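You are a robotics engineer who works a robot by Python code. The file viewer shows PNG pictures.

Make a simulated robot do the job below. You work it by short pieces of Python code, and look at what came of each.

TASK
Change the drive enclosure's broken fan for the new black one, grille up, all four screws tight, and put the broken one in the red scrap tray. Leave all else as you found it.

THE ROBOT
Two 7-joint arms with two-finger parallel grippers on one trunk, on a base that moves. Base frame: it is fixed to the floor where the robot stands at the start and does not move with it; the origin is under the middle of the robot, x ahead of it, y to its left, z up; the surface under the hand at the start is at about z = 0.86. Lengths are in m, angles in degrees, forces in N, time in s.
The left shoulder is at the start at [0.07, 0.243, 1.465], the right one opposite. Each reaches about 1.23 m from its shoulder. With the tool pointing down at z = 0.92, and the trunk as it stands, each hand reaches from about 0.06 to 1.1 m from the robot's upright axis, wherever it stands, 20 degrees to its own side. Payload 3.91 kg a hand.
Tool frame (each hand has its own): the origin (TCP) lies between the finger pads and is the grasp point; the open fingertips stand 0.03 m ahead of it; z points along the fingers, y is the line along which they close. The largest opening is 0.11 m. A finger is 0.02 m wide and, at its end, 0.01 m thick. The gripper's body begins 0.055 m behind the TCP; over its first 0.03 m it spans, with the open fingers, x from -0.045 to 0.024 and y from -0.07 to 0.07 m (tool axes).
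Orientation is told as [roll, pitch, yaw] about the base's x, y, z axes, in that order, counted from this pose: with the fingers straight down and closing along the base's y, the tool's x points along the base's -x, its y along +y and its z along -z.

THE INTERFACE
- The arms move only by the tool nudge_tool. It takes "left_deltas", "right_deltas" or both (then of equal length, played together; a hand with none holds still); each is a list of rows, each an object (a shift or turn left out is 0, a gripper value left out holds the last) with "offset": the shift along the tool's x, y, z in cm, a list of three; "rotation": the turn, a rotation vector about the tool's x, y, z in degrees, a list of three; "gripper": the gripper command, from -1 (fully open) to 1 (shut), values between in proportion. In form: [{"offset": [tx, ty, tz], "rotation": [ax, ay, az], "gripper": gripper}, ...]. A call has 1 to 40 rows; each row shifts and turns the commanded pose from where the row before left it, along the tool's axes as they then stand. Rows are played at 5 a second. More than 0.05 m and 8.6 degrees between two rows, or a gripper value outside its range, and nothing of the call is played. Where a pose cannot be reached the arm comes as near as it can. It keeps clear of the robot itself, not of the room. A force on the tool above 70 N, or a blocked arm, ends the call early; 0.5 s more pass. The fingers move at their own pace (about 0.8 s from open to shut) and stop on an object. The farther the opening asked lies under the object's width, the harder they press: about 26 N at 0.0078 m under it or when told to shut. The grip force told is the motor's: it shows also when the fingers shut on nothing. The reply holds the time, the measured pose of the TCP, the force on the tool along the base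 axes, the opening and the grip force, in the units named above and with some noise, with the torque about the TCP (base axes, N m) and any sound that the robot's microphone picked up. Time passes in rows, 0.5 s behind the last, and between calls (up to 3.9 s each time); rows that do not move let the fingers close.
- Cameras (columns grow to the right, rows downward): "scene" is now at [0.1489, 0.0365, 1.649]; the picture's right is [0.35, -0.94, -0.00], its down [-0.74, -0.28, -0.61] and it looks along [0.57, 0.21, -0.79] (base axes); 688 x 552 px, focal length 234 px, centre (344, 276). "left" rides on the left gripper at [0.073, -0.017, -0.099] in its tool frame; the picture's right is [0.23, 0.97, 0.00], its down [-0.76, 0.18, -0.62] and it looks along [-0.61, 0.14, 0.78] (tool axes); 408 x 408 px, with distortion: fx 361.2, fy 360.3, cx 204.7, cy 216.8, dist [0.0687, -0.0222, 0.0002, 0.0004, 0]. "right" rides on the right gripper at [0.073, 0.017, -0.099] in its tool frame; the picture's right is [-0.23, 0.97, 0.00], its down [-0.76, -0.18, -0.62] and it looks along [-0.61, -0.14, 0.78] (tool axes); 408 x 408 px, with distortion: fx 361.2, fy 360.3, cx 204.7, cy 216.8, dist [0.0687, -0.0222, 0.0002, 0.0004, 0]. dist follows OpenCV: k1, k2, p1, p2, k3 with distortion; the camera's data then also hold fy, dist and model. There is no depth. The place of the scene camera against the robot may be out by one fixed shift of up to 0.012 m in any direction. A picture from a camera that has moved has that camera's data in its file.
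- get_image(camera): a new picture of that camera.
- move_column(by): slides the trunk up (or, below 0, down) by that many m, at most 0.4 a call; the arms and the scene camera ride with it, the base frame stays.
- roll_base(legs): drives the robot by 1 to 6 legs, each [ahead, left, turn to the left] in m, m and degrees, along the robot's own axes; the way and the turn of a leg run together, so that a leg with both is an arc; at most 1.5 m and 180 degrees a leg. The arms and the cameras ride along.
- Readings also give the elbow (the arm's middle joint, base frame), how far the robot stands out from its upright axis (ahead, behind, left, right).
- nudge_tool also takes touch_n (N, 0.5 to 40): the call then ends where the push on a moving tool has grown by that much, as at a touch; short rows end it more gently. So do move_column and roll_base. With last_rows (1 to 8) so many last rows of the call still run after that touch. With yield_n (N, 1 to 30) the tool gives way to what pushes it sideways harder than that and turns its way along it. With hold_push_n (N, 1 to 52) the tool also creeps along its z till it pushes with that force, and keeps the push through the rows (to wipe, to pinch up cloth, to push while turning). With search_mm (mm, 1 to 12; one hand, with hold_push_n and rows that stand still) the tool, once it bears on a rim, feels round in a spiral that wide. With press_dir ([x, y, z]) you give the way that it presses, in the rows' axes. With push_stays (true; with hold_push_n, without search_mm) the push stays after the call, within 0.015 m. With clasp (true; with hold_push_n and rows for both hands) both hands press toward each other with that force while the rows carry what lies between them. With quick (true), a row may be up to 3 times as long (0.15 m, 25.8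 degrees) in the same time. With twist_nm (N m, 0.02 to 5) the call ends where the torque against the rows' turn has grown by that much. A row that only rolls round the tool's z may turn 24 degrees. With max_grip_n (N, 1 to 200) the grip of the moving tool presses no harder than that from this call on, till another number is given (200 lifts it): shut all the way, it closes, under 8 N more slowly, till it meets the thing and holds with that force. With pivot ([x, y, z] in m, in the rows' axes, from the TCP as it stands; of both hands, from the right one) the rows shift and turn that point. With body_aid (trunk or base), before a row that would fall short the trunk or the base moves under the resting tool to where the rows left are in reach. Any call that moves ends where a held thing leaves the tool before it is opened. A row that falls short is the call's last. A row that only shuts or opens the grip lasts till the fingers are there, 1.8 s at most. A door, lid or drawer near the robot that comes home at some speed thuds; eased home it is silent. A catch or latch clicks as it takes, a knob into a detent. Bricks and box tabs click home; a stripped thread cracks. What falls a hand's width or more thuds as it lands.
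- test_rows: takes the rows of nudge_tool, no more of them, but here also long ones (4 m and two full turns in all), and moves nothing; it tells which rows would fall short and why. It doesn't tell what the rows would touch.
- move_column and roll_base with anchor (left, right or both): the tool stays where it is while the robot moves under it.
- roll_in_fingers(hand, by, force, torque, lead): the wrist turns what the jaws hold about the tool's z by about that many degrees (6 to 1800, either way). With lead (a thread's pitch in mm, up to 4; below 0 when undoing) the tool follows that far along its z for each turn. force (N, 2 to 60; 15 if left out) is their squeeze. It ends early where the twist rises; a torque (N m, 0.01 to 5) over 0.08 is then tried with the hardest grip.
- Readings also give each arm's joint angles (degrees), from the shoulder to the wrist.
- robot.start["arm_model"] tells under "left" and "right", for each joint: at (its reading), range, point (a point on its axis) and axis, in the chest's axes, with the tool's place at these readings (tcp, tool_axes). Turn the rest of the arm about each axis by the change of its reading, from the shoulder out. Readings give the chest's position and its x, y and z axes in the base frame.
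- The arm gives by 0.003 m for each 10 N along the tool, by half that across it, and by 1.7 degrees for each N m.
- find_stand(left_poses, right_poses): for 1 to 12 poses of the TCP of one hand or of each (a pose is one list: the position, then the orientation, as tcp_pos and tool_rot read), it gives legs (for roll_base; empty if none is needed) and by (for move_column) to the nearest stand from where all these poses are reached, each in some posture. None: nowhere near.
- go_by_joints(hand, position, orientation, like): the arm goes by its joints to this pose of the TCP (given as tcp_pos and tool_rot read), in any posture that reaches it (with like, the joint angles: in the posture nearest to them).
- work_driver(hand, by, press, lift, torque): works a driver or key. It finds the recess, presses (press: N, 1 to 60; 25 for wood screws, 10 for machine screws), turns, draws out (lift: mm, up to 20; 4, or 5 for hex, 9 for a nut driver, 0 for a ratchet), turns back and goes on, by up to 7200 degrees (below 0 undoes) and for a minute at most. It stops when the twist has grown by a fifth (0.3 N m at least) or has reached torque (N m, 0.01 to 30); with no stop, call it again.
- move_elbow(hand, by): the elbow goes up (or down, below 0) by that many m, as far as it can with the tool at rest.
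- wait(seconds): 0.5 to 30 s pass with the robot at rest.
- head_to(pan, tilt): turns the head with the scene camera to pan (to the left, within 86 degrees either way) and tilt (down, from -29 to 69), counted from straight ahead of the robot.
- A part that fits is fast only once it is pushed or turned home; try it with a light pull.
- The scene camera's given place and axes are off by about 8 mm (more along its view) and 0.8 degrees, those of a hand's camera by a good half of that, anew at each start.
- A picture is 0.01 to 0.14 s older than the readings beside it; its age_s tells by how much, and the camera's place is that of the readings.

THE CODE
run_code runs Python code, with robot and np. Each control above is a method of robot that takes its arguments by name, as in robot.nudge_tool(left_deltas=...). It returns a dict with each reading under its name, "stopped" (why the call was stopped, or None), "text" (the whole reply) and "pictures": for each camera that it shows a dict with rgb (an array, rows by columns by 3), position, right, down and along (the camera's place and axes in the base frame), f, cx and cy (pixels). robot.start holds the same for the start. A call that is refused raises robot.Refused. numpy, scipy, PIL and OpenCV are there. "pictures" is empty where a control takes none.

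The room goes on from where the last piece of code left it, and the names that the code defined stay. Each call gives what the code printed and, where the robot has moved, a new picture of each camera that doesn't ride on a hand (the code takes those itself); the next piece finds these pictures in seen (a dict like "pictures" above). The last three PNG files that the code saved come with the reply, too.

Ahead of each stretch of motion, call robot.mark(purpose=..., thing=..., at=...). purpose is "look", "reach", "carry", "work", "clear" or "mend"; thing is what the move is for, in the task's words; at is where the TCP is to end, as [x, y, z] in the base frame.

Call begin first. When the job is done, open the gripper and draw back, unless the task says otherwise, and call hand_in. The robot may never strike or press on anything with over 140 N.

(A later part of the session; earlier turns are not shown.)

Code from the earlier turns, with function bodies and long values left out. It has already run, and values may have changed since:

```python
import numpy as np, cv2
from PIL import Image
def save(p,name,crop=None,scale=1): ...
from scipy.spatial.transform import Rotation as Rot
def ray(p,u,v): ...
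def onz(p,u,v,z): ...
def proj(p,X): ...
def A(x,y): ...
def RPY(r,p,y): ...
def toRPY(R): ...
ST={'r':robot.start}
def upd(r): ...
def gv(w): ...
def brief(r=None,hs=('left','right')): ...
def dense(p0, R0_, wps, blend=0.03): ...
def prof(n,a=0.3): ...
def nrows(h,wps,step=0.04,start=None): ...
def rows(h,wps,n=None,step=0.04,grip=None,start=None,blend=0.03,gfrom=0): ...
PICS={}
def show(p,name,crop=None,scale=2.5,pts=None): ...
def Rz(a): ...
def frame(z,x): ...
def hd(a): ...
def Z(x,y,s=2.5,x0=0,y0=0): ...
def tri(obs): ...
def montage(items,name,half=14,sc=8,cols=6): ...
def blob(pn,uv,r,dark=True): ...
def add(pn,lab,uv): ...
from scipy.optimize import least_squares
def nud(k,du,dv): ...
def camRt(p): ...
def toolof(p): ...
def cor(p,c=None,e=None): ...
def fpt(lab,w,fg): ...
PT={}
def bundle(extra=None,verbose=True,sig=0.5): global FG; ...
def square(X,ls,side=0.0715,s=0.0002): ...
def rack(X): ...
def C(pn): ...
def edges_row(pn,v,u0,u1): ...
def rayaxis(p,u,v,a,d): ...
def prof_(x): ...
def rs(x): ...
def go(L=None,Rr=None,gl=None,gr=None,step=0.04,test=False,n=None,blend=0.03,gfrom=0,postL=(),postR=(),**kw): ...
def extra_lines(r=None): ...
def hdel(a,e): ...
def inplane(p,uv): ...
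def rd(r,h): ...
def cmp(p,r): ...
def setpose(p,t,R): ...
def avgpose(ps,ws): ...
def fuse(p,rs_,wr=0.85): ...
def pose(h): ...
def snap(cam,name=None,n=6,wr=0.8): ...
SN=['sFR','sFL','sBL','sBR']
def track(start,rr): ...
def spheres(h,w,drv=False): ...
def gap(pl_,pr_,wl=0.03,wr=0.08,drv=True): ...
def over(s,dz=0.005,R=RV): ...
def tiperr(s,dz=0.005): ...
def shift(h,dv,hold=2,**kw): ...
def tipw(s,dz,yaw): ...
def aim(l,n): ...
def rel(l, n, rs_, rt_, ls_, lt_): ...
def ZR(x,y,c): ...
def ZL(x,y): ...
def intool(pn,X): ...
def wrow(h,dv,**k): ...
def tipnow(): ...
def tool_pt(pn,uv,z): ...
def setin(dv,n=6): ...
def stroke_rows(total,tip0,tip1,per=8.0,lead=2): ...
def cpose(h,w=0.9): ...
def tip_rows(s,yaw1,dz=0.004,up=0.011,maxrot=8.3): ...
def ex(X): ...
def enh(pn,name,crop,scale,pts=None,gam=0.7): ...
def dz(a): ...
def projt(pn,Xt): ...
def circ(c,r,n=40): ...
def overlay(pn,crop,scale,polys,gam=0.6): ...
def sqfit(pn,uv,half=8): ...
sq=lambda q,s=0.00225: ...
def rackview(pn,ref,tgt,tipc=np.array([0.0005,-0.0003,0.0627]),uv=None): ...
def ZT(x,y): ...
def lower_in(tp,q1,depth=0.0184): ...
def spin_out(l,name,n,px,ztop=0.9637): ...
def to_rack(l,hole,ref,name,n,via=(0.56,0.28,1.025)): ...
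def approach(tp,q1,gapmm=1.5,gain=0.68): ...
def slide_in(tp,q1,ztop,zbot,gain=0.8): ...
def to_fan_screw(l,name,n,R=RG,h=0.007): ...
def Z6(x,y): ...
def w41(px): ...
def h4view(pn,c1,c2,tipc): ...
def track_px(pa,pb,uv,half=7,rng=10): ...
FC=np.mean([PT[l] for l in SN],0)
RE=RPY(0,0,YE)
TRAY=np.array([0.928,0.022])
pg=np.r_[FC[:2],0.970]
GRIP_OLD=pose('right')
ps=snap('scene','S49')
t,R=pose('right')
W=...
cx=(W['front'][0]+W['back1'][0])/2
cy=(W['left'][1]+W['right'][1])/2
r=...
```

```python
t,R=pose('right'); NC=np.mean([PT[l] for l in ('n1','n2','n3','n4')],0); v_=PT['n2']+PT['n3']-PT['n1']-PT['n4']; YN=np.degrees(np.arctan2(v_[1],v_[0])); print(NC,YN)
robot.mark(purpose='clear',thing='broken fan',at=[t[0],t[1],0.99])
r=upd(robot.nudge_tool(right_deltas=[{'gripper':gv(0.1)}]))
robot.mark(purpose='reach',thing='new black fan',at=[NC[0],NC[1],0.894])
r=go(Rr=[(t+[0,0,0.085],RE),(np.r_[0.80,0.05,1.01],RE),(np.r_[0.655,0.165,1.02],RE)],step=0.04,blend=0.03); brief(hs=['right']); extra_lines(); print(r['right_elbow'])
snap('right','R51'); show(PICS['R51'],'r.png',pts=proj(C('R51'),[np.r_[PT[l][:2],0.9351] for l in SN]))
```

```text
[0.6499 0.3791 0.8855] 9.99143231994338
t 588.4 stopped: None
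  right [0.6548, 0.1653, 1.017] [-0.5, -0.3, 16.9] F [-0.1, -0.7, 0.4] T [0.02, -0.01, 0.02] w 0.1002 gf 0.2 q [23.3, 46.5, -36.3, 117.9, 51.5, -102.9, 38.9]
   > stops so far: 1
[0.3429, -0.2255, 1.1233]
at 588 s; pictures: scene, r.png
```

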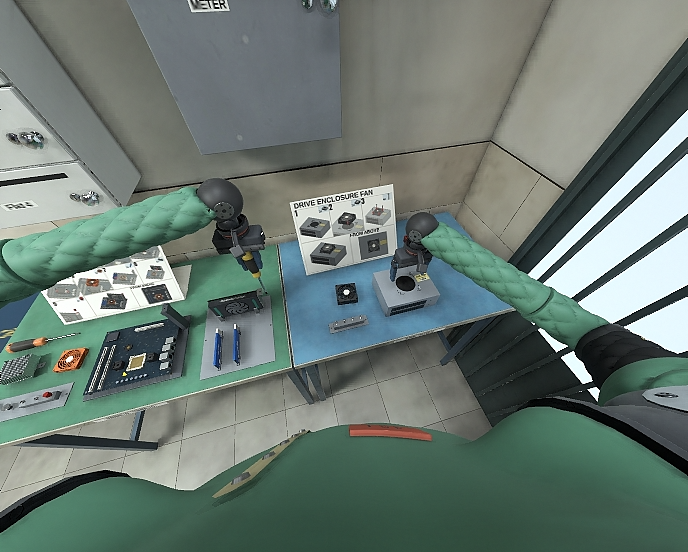

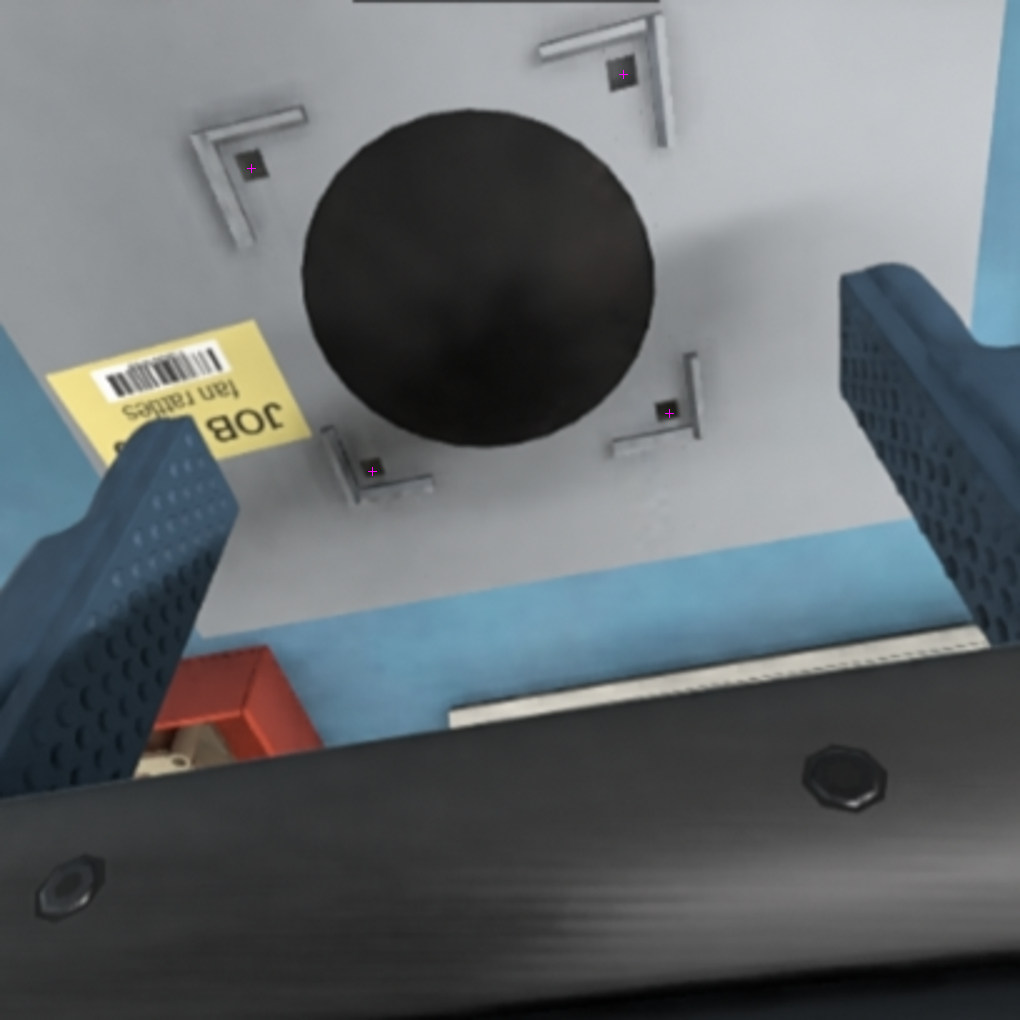

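```python
RN=RPY(0,0,YN); pg=np.r_[NC[:2],0.932]
r=go(Rr=[(np.r_[0.652,0.33,1.005],RN),(pg+[0,0,0.02],RN),(pg,RN)],step=0.035,blend=0.03,postR=[{}]); brief(hs=['right']); extra_lines(); print(r['right_elbow'])
snap('right','R52'); Image.fromarray(overlay('R52',(40,0,360,300),3,[(proj(C('R52'),circ(PT[l],0.0025)),(0,255,0)) for l in ('n1','n2','n3','n4')],gam=0.6)).save('r.png')
```

```text
t 591.8 stopped: None
  right [0.6503, 0.3787, 0.9321] [-0.2, 0.1, 10.2] F [-0.2, 0.3, 1.0] T [-0.02, 0.01, 0.03] w 0.1002 gf 0.0 q [31.8, 28.4, -53.7, 105.8, 42.2, -100.7, 55.5]
   > stops so far: 1
[0.4139, -0.0672, 1.0594]
at 592 s; pictures: scene, r.png
```

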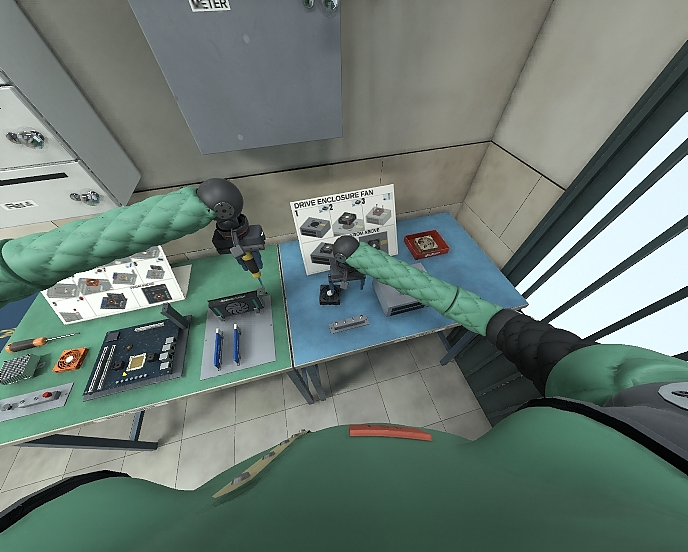

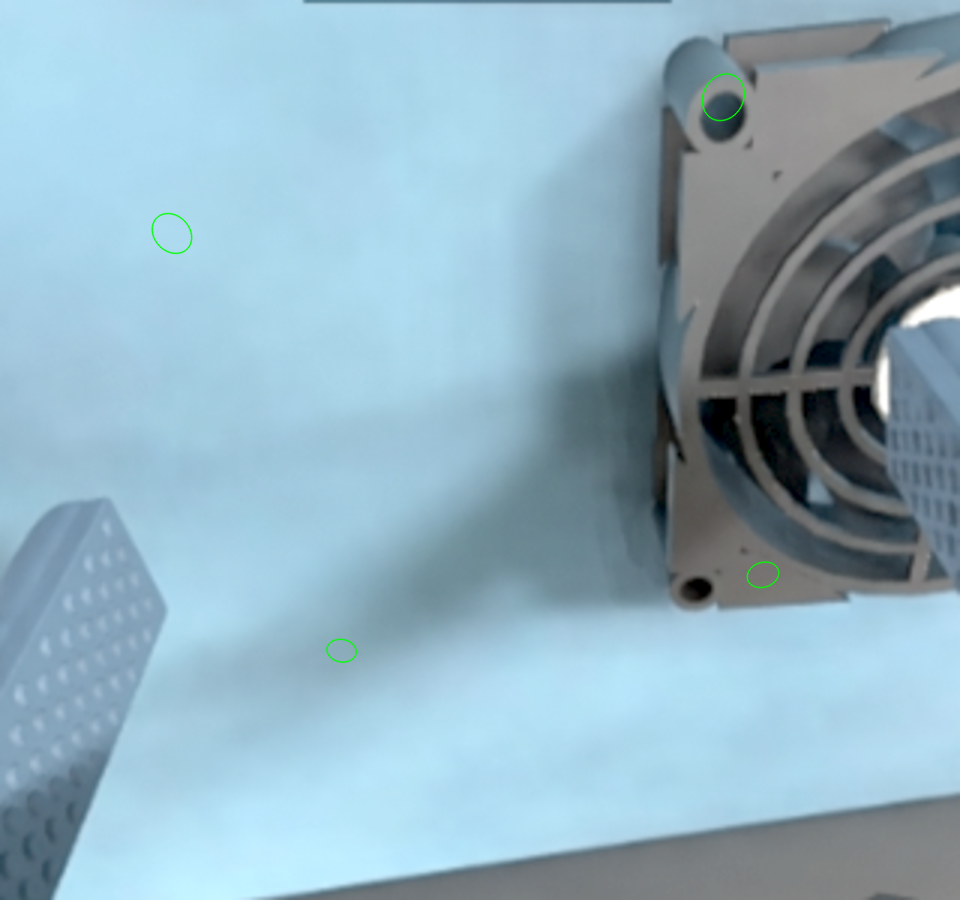

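```python
print(ST['r']['text'])
ps=snap('scene','S52'); pr=snap('right','R52'); pl=snap('left','L52')
Image.fromarray(np.hstack([np.array(Image.fromarray(PICS[k]['rgb']).crop((290,215,470,345)).resize((900,650),Image.BICUBIC)) for k in ('S49','S52')])).save('a.png')
show(pr,'r.png')
```

```text
t: 591.8
left_tcp_pos: [0.5554, 0.6413, 1.1682]
left_tool_rot: [-0.1, 0.1, 10.2]
left_ft_force: [-0.7, 0.5, -1.2]
left_torque: [0.01, 0.0, -0.01]
left_grip_width: 0.0291
left_grip_force: 25.4
left_joint angles: [67.8, 53.3, -76.8, 126.0, 76.1, -93.7, 71.1]
left_elbow: [0.2726, 1.0527, 1.3408]
right_tcp_pos: [0.6503, 0.3787, 0.9321]
right_tool_rot: [-0.2, 0.1, 10.2]
right_ft_force: [-0.2, 0.3, 1.0]
right_torque: [-0.02, 0.01, 0.03]
right_grip_width: 0.1002
right_grip_force: 0.0
right_joint angles: [31.8, 28.4, -53.7, 105.8, 42.2, -100.7, 55.5]
right_elbow: [0.4139, -0.0672, 1.0594]
right joints allow a turn about the tool's z of: [150.0, -250.0]
trunk travel left (down, up): [-0.911, 0.029]
robot x, y, heading: [-0.0098, 0.3403, 10.3]
stands out: [0.716, 0.27, 0.742, 0.565]
chest position: [0.0032, 0.3463, 1.465]
chest axes: [[0.9849, 0.1732, -0.0085], [-0.1732, 0.9849, -0.0014], [0.0081, 0.0028, 1.0]]
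head pan, tilt: [-8.1, 52.0]
stops so far: 1
at 592 s; pictures: a.png, r.png
```

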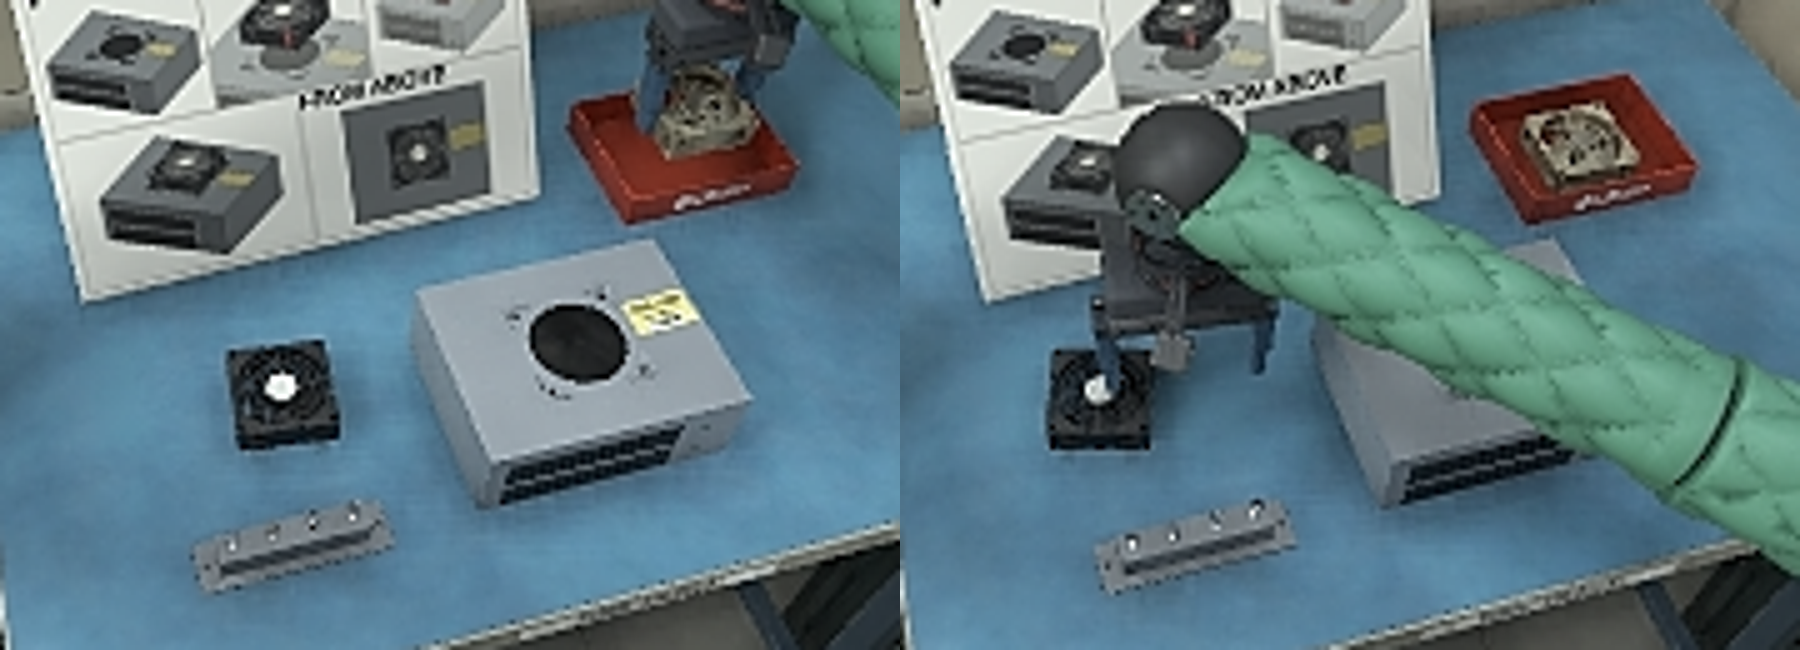

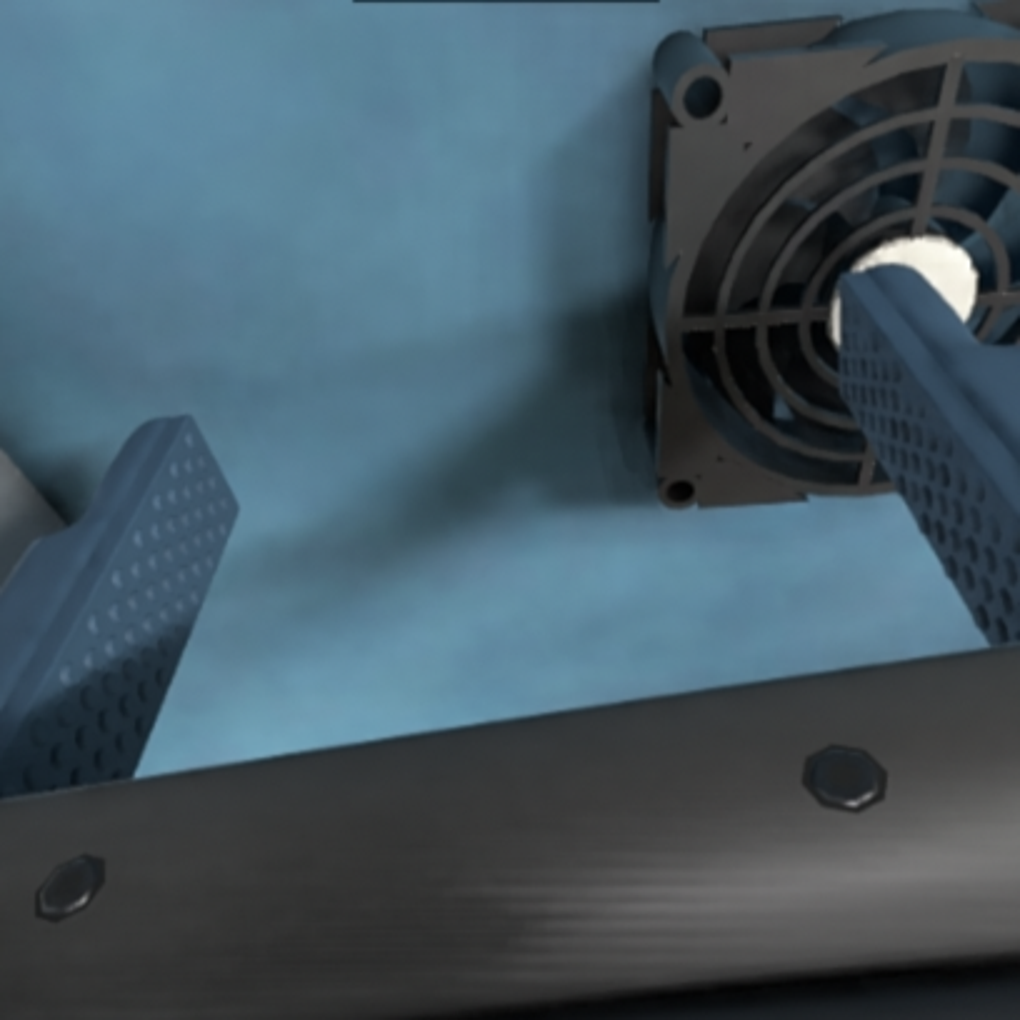

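```python
a4=onz(C('R52'),*blob('R52',Z(702,97),10),0.8855); a3=onz(C('R52'),*blob('R52',Z(680,491),7),0.8855)
v_=a3-a4; YN=np.degrees(np.arctan2(v_[1],v_[0])); NC=(a3+a4)/2+0.03575*hd(YN+90); print(a4,a3,np.linalg.norm(v_),YN,NC)
RN=RPY(0,0,YN); pg=np.r_[NC[:2],0.928]
robot.mark(purpose='reach',thing='new black fan',at=[NC[0],NC[1],0.894])
r=go(Rr=[(pg,RN)],step=0.02,postR=[{}]); brief(hs=['right']); extra_lines(); print(r['right_elbow'])
def fanholes(c,yaw,z): return [np.r_[c[:2],z]+0.03575*(a*hd(yaw)+b*hd(yaw+90)) for a,b in ((-1,-1),(-1,1),(1,1),(1,-1))]
snap('right','R53'); Image.fromarray(overlay('R53',(40,0,360,300),3,[(proj(C('R53'),circ(h_,0.0025)),(0,255,0)) for h_ in fanholes(NC,YN,0.8855)],gam=0.6)).save('r.png')
```

```text
[0.6107 0.4083 0.8855] [0.6811 0.4099 0.8855] 0.07038158731401772 1.3280098454127645 [0.6451 0.4449 0.8855]
t 593.3 stopped: None
  right [0.6453, 0.4447, 0.9301] [0.4, 0.0, 1.3] F [-0.2, -0.1, 0.8] T [0.01, -0.03, 0.0] w 0.1002 gf 0.0 q [32.2, 21.6, -54.3, 102.1, 38.9, -102.0, 65.3]
   > stops so far: 1
[0.4194, -0.004, 1.0426]
at 593 s; pictures: scene, r.png
```

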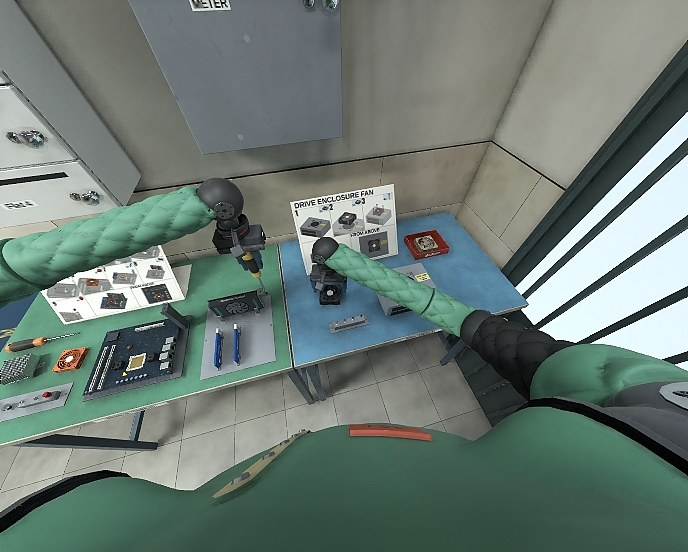

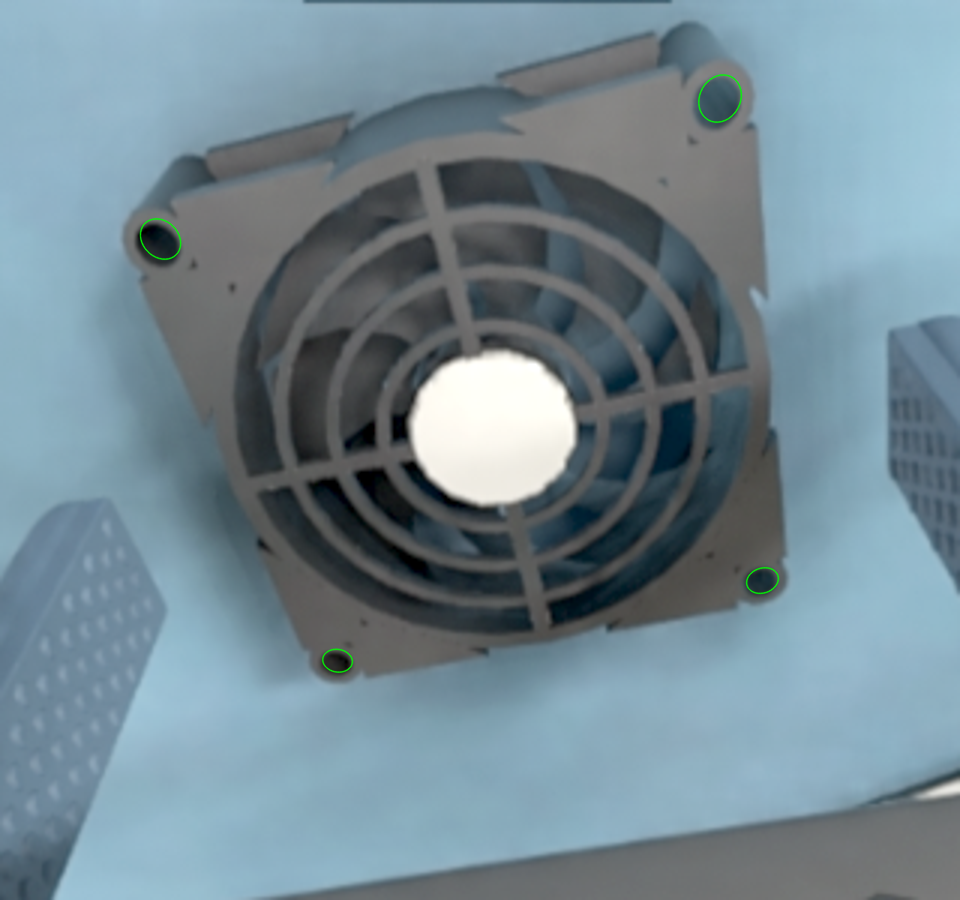

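```python
pg=np.r_[NC[:2],0.8975]
r=go(Rr=[(pg,RN)],n=4,postR=[{'gripper':1},{}]); brief(hs=['right']); extra_lines(); print(r['right_elbow'])
GRIP_NEW=pose('right')
snap('right','R54'); Image.fromarray(overlay('R54',(20,0,360,300),3,[],gam=0.6)).save('r.png')
```

```text
t 595.6 stopped: None
  right [0.6446, 0.4455, 0.8959] [-0.1, 0.1, 1.3] F [0.4, 0.3, -0.4] T [0.06, -0.05, 0.02] w 0.0794 gf 26.7 q [31.2, 21.2, -55.3, 99.4, 37.3, -99.7, 64.4]
   > stops so far: 1
[0.4144, -0.0028, 1.0376]
at 596 s; pictures: scene, r.png
```

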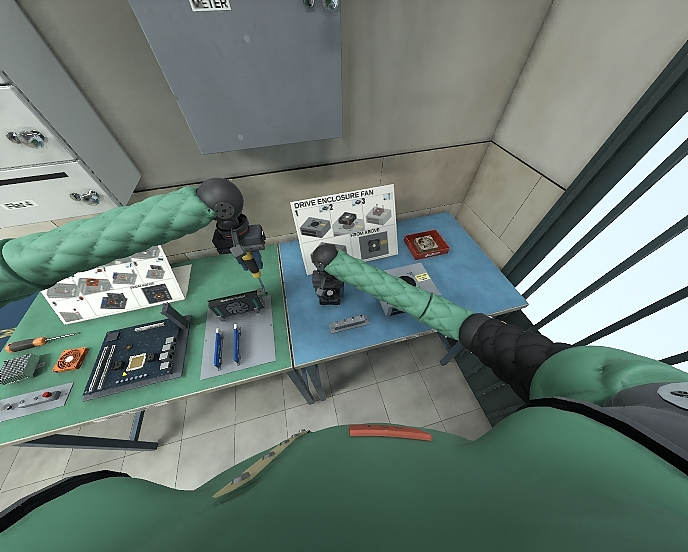

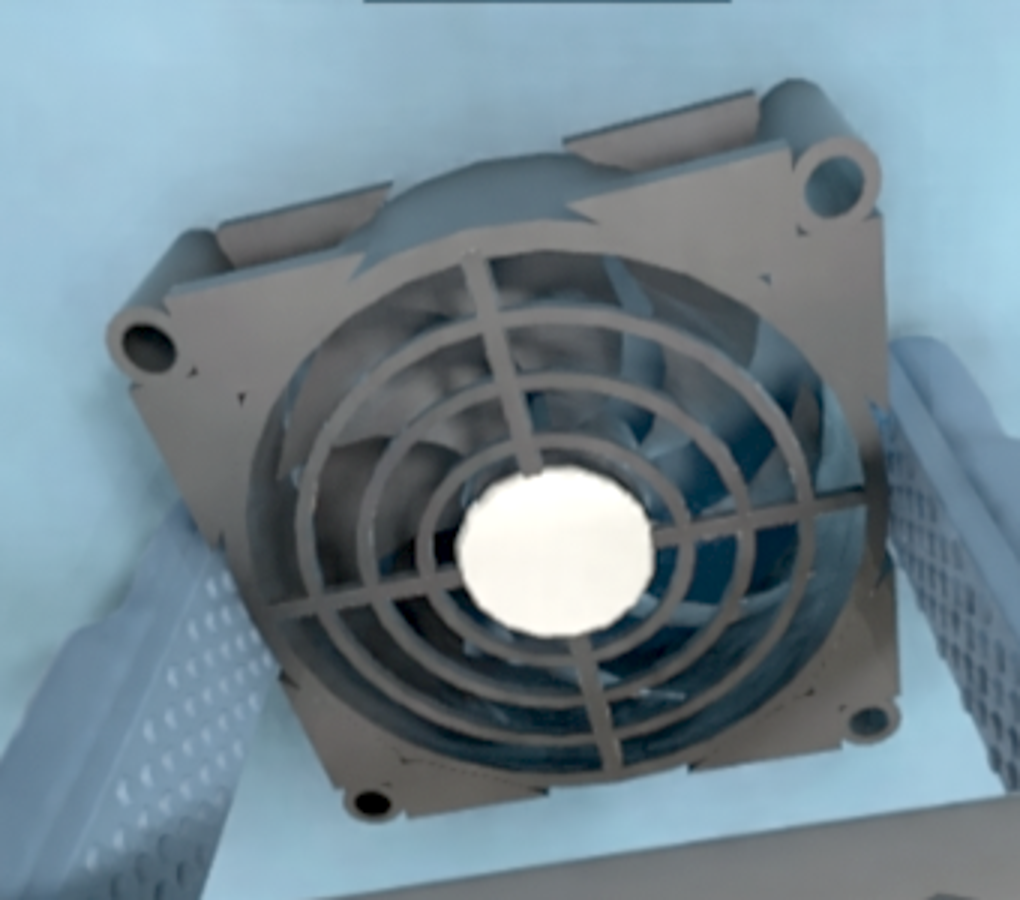

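```python
def fit_square(pn,pxs,z0,flat=True):
    loc=0.03575*np.array([[1,-1,0],[1,1,0],[-1,1,0],[-1,-1,0]],float)
    def f(x): return np.r_[(projt(pn,x[:3]+loc@Rot.from_rotvec(x[3:]).as_matrix().T)-pxs).ravel(),x[3:5]/np.radians(0.3)*0.3]
    s=least_squares(f,[0,0,z0,0,0,0],x_scale=0.001); print(pn,s.x[:3]*1000,np.degrees(s.x[3:]),np.abs(s.fun).max()); return s.x
Z3=lambda x,y: Z(x,y,3,20,0)
xn=fit_square('R54',np.array([Z3(149,348),Z3(833,186),Z3(869,720),Z3(372,803)]),0.01)
xo=fit_square('R48',np.array([Z(163,291),Z(754,157),Z(777,610),Z(353,681)]),0.008)
t,R=GRIP_OLD; print('old fan centre',t+R@xo[:3],FC,toRPY(R@Rot.from_rotvec(xo[3:]).as_matrix()))
xs=fit_square('R51',np.array([sqfit('R51',Z(*p_),8)[0] for p_ in ((252,165),(622,73),(667,410),(371,468))]),0.08)
t,R=toolof(PICS['R51']); print('seat',t+R@xs[:3],toRPY(R@Rot.from_rotvec(xs[3:]).as_matrix()))
t,R=GRIP_NEW; print('new',t+R@xn[:3],toRPY(R@Rot.from_rotvec(xn[3:]).as_matrix()))
```

```text
R54 [-0.5083 -0.1635 11.6915] [ 0.1278  0.2026 -0.1126] 0.31126693915959436
R48 [ 0.5127 -0.0517  8.0779] [0.5673 0.2776 0.4633] 0.5673234000181366
old fan centre [0.6624 0.1584 0.9597] [0.6618 0.1582 0.9633] [-0.1685  0.2785 16.9372]
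R51 [-3.8276 -8.2637 82.0523] [-0.0257  0.1752  0.2273] 1.4488725442907366
seat [0.6614 0.1581 0.9351] [-0.4276 -0.1195 16.6202]
new [0.6451 0.4453 0.8842] [-0.2274  0.3029  1.412 ]
at 596 s; pictures: none, as the robot has not moved
```

```python
RS=RPY(0,0,16.85)@Rot.from_rotvec([0,0,xn[5]]).as_matrix().T; PS=np.r_[FC[:2],0.9602]-RS@xn[:3]; print(PS,toRPY(RS))
t,R=pose('right')
robot.mark(purpose='carry',thing='new black fan, onto the enclosure',at=list(PS))
r=go(Rr=[(t+[0,0,0.04],R),(np.r_[0.65,0.36,1.005],RPY(0,0,7)),(PS+[0,0,0.033],RS),(PS+[0,0,0.0105],RS)],step=0.033,blend=0.025,postR=[{},{}]); brief(hs=['right']); extra_lines()
snap('right','R55')
def sqs(c,s=0.0027): return np.array([c+s*(a*hd(16.9)+b*hd(106.9)) for a,b in ((1,1),(1,-1),(-1,-1),(-1,1),(1,1))])
Image.fromarray(overlay('R55',(20,0,360,300),3,[],gam=0.8)).save('r.png')
```

```text
[0.6612 0.1582 0.9719] [ 0.      0.     16.7374]
t 600.1 stopped: None
  right [0.6607, 0.1578, 0.9825] [-0.2, 0.0, 16.6] F [-0.1, -0.2, -0.6] T [0.01, -0.01, 0.02] w 0.0794 gf 26.4 q [29.3, 51.8, -48.0, 115.0, 55.0, -93.5, 42.0]
   > stops so far: 1
at 600 s; pictures: scene, r.png
```

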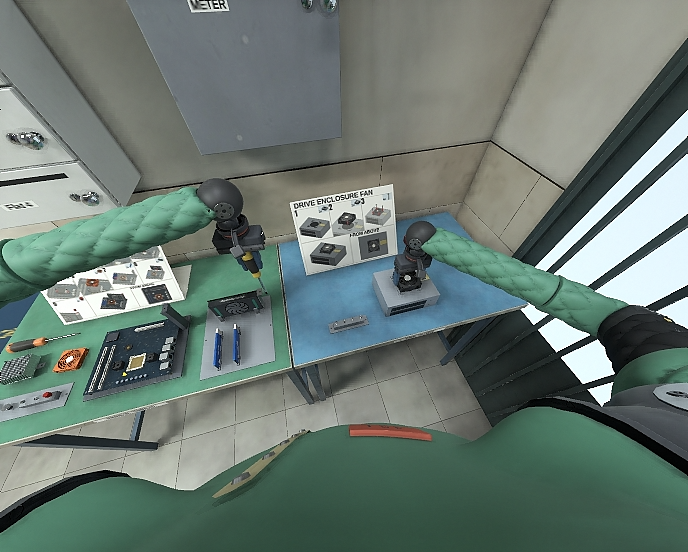

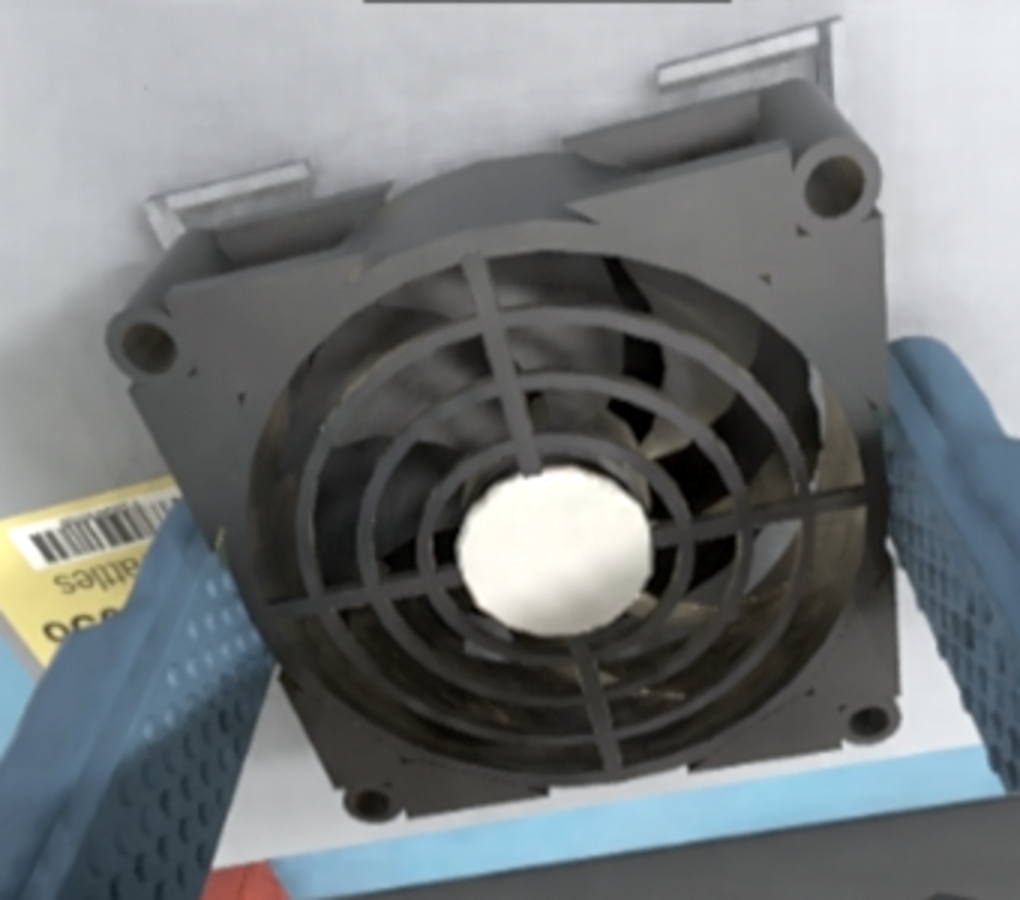

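```python
def rect(pn,z,c=FC,res=0.0001,xr=(-0.05,-0.012),yr=(-0.05,0.05),ct=None):
    xs_=np.arange(*xr,res); ys_=np.arange(*yr,res); X,Y=np.meshgrid(xs_,ys_,indexing='ij')
    Pw=np.r_[c[:2],z]+X.reshape(-1,1)*hd(16.9)+Y.reshape(-1,1)*hd(106.9)
    uv=proj(cor(PICS[pn]),Pw).reshape(*X.shape,2).astype(np.float32)
    return cv2.remap(PICS[pn]['rgb'],uv[...,0],uv[...,1],cv2.INTER_CUBIC)
ims=[rect(pn,0.9375) for pn in ('R51','R48','R55')]
for im in ims:
    for y in (-0.04,0.04): cv2.line(im,(int((y+0.05)/0.0001),0),(int((y+0.05)/0.0001),380),(255,0,0),1)
    cv2.line(im,(0,100),(1000,100),(255,0,0),1)
Image.fromarray(np.vstack(ims)).save('a.png')
t,R=toolof(PICS['R55']); c_=t+R@(xn[:3]+[0,0,0.025]); print(c_-FC,(c_-FC)@hd(16.9),(c_-FC)@hd(106.9),toRPY(R@Rot.from_rotvec(xn[3:]).as_matrix()))
```

```text
[-0.0006 -0.0006 -0.0176] -0.000702488828127457 -0.0003625598770431091 [-0.3071  0.1614 16.6894]
at 600 s; pictures: a.png
```

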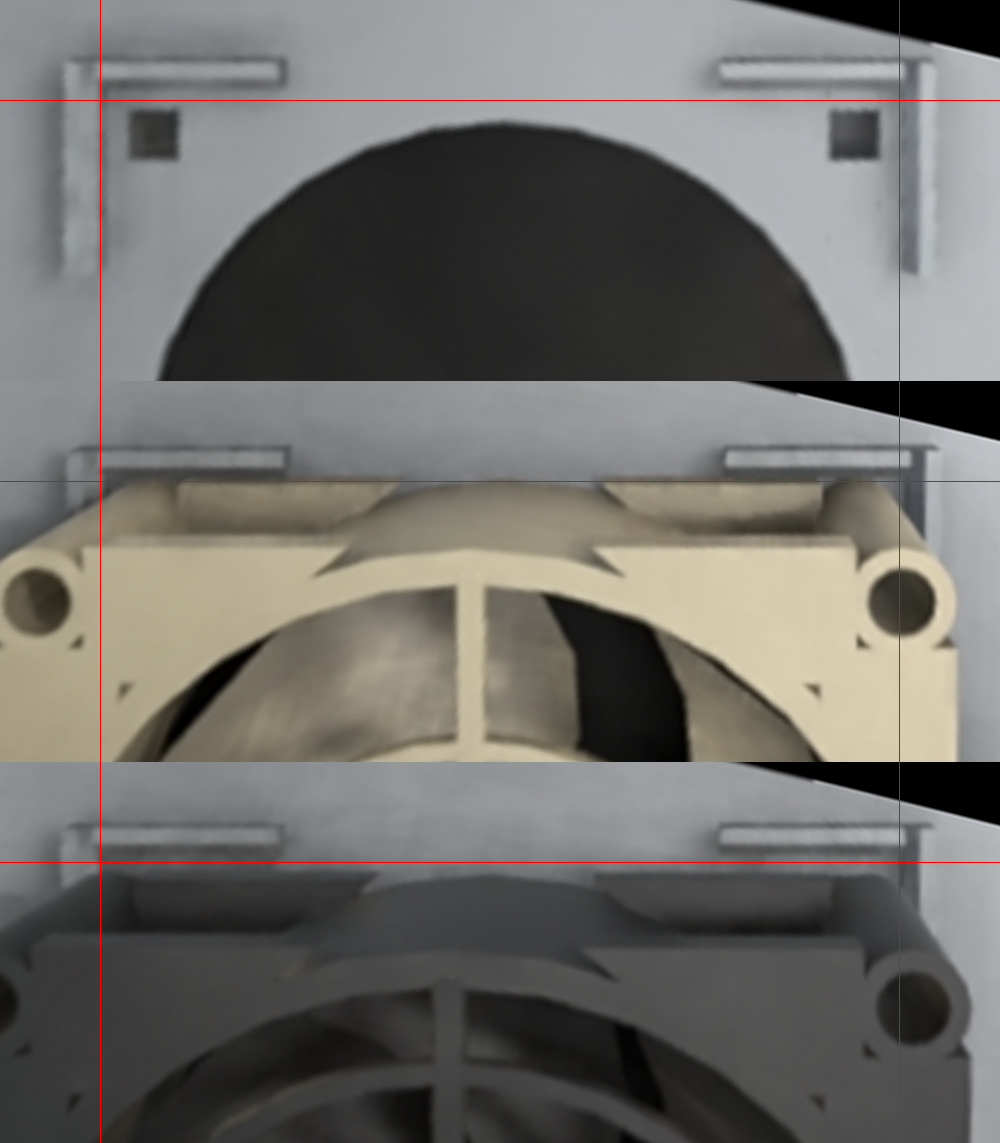

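```python
rw=[{'offset':[-0.02,0.01,0.2]},dz(2)]+[dz(1.5)]*8
r=upd(robot.nudge_tool(right_deltas=rw,touch_n=4)); brief(hs=['right']); extra_lines()
snap('right','R56')
ims=[rect(pn,0.9375) for pn in ('R48','R56')]
for im in ims:
    for y in (-0.04,0.04): cv2.line(im,(int((y+0.05)/0.0001),0),(int((y+0.05)/0.0001),380),(255,0,0),1)
    cv2.line(im,(0,100),(1000,100),(255,0,0),1)
Image.fromarray(np.vstack(ims)).save('a.png')
t,R=toolof(PICS['R56']); c_=t+R@(xn[:3]+[0,0,0.025]); print(c_,(c_-FC)@hd(16.9),(c_-FC)@hd(106.9),toRPY(R@Rot.from_rotvec(xn[3:]).as_matrix()))
Image.fromarray(overlay('R56',(20,0,360,300),3,[],gam=0.8)).save('r.png')
```

```text
t 602.4 stopped: stopped in row 9 (right hand): the force on the tool changed by as much as was asked; the commanded pose now lies on the row's line, as far along as the tool got
  right [0.6613, 0.1573, 0.9739] [-0.2, 0.0, 16.6] F [-0.6, 0.3, 0.0] T [-0.04, 0.0, 0.02] w 0.0794 gf 25.6 q [28.9, 51.4, -48.3, 114.4, 54.4, -92.8, 41.7]
   > stops so far: 1
   > stopped in row 9 (right hand): the force on the tool changed by as much as was asked; the commanded pose now lies on the row's line, as far along as the tool got
[0.6618 0.1574 0.9372] -0.00021022788554957484 -0.0008014055075395 [-0.3103  0.1774 16.6814]
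at 602 s; pictures: scene, a.png, r.png
```

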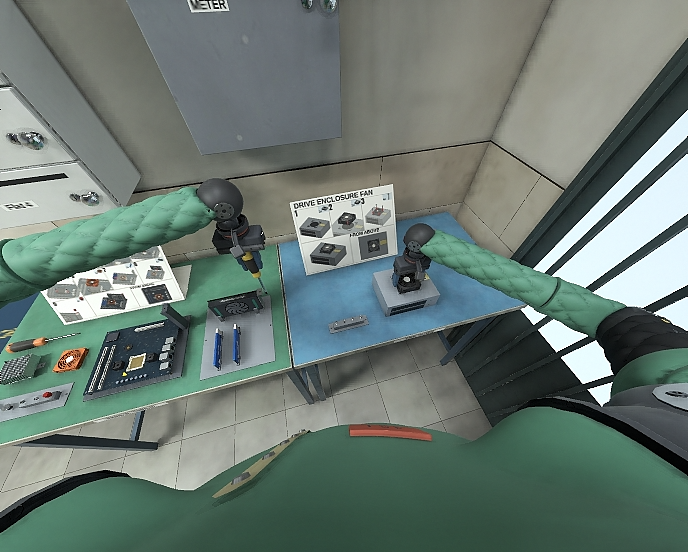

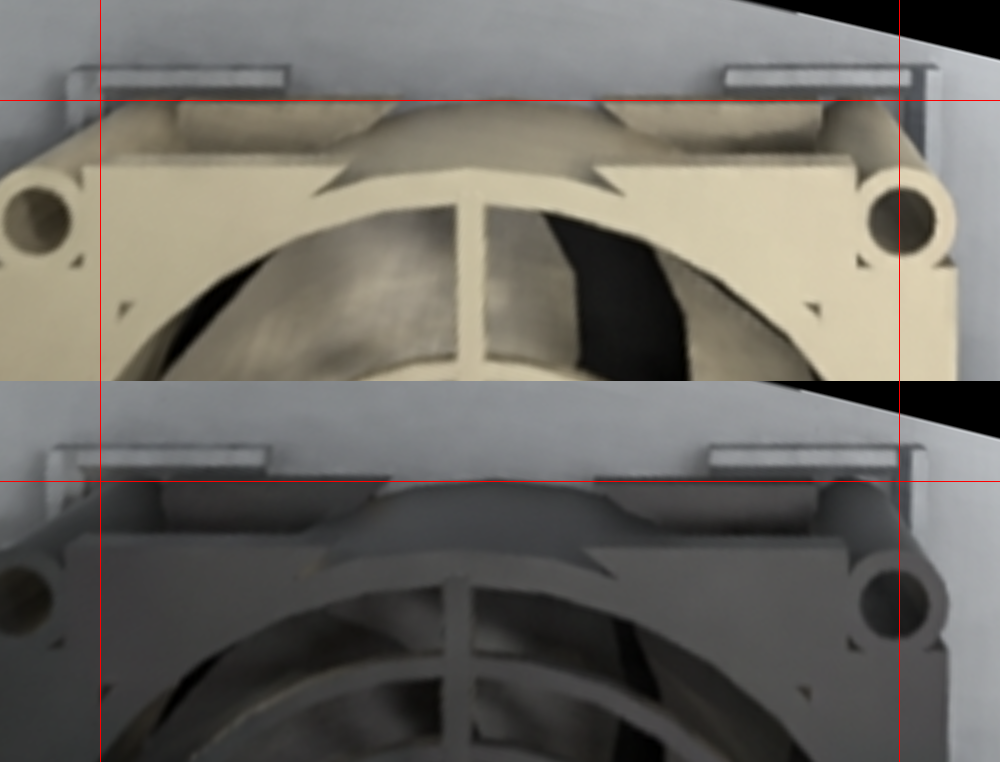

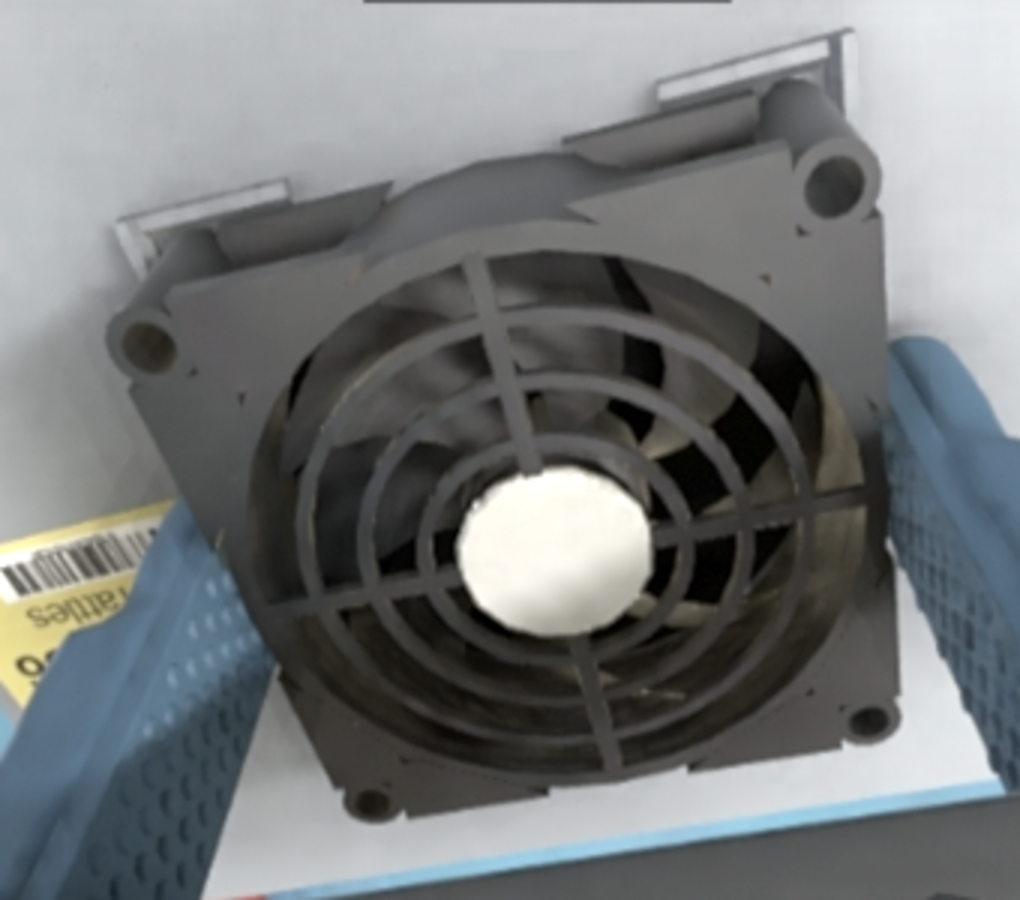

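```python
robot.mark(purpose='work',thing='new black fan, press onto its seat',at=list(PS))
r=upd(robot.nudge_tool(right_deltas=[{'offset':[0,-0.015,0]}]*2+[{}]*4,hold_push_n=8)); brief(hs=['right']); extra_lines()
snap('right','R57')
ims=[rect(pn,0.9375) for pn in ('R48','R57')]
for im in ims:
    for y in (-0.04,0.04): cv2.line(im,(int((y+0.05)/0.0001),0),(int((y+0.05)/0.0001),380),(255,0,0),1)
    cv2.line(im,(0,100),(1000,100),(255,0,0),1)
Image.fromarray(np.vstack(ims)).save('a.png')
Image.fromarray(overlay('R57',(20,0,360,300),3,[],gam=0.8)).save('r.png'); print(PICS['R57']['tool'][0])
```

```text
t 603.8 stopped: None
  right [0.6612, 0.1584, 0.9718] [-0.2, 0.0, 16.8] F [-0.3, -2.4, 6.9] T [-0.03, -0.33, 0.06] w 0.0794 gf 25.8 q [28.8, 51.4, -48.3, 114.1, 54.3, -92.7, 41.4]
   > stops so far: 1
[0.6613 0.1585 0.9718]
at 604 s; pictures: scene, a.png, r.png
```

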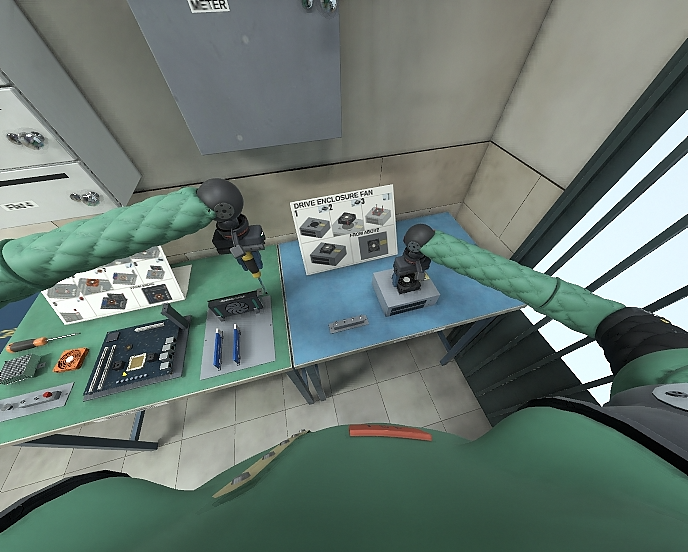

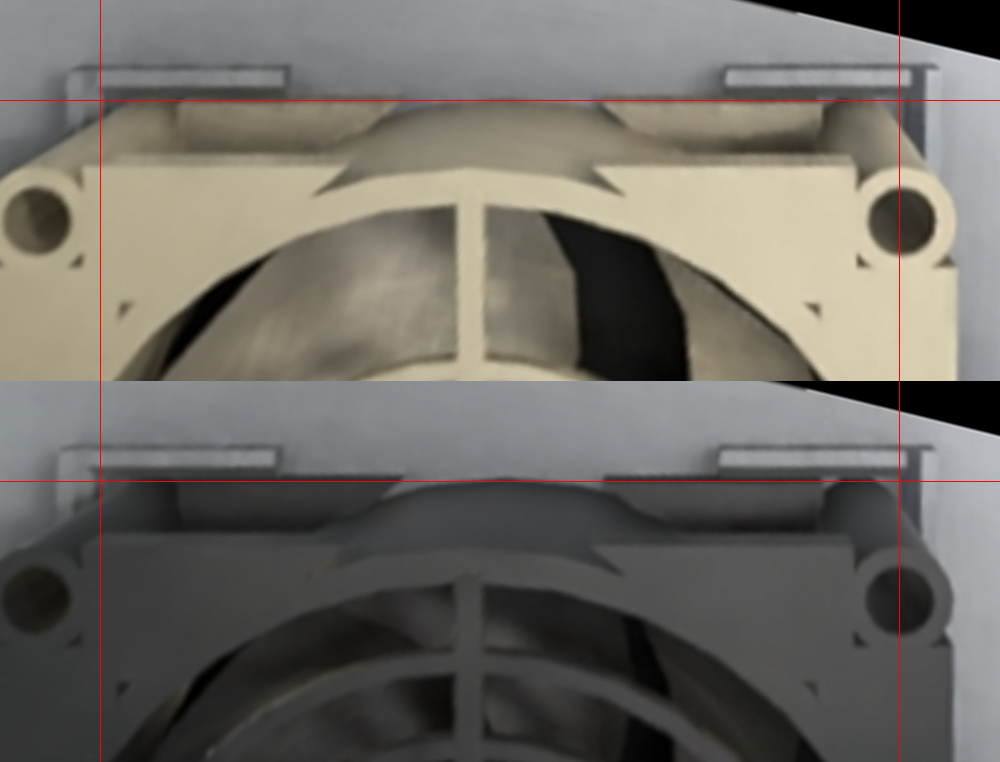

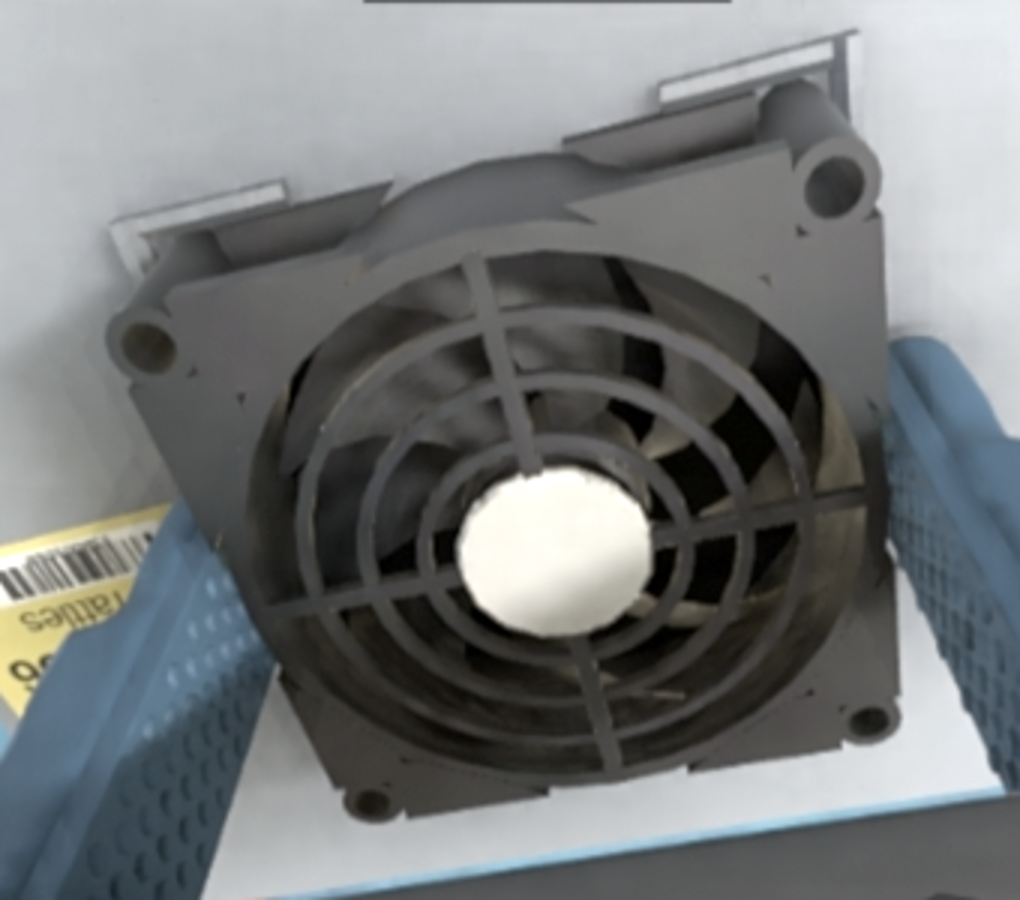

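```python
robot.mark(purpose='clear',thing='new black fan',at=[0.655,0.175,1.015])
t,R=cpose('right',0.5)
r=upd(robot.nudge_tool(right_deltas=[{'offset':[0,0,-0.15]},{'gripper':gv(0.096)}]+rows('right',[(t+[0,0,0.028],R),(np.r_[0.655,0.172,1.015],RPY(0,0,20))],5,start=(t+[0,0,0.0015],R),blend=0.008)+[{}])); brief(hs=['right']); extra_lines()
snap('right','R58')
Image.fromarray(overlay('R58',(40,0,360,260),3,[(proj(C('R58'),circ(np.r_[PT[l][:2],0.9602],0.0026)),(0,255,0)) for l in SN],gam=0.7)).save('r.png')
ims=[rect(pn,0.9375) for pn in ('R47','R58')]
Image.fromarray(np.vstack(ims)).save('a.png')
```

```text
t 605.7 stopped: None
  right [0.6546, 0.1724, 1.0142] [0.0, -0.4, 19.8] F [-1.2, 0.3, -0.1] T [-0.01, 0.04, -0.01] w 0.0962 gf 0.0 q [30.8, 51.5, -47.6, 117.8, 56.2, -96.0, 41.1]
   > stops so far: 1
at 606 s; pictures: scene, r.png, a.png
```

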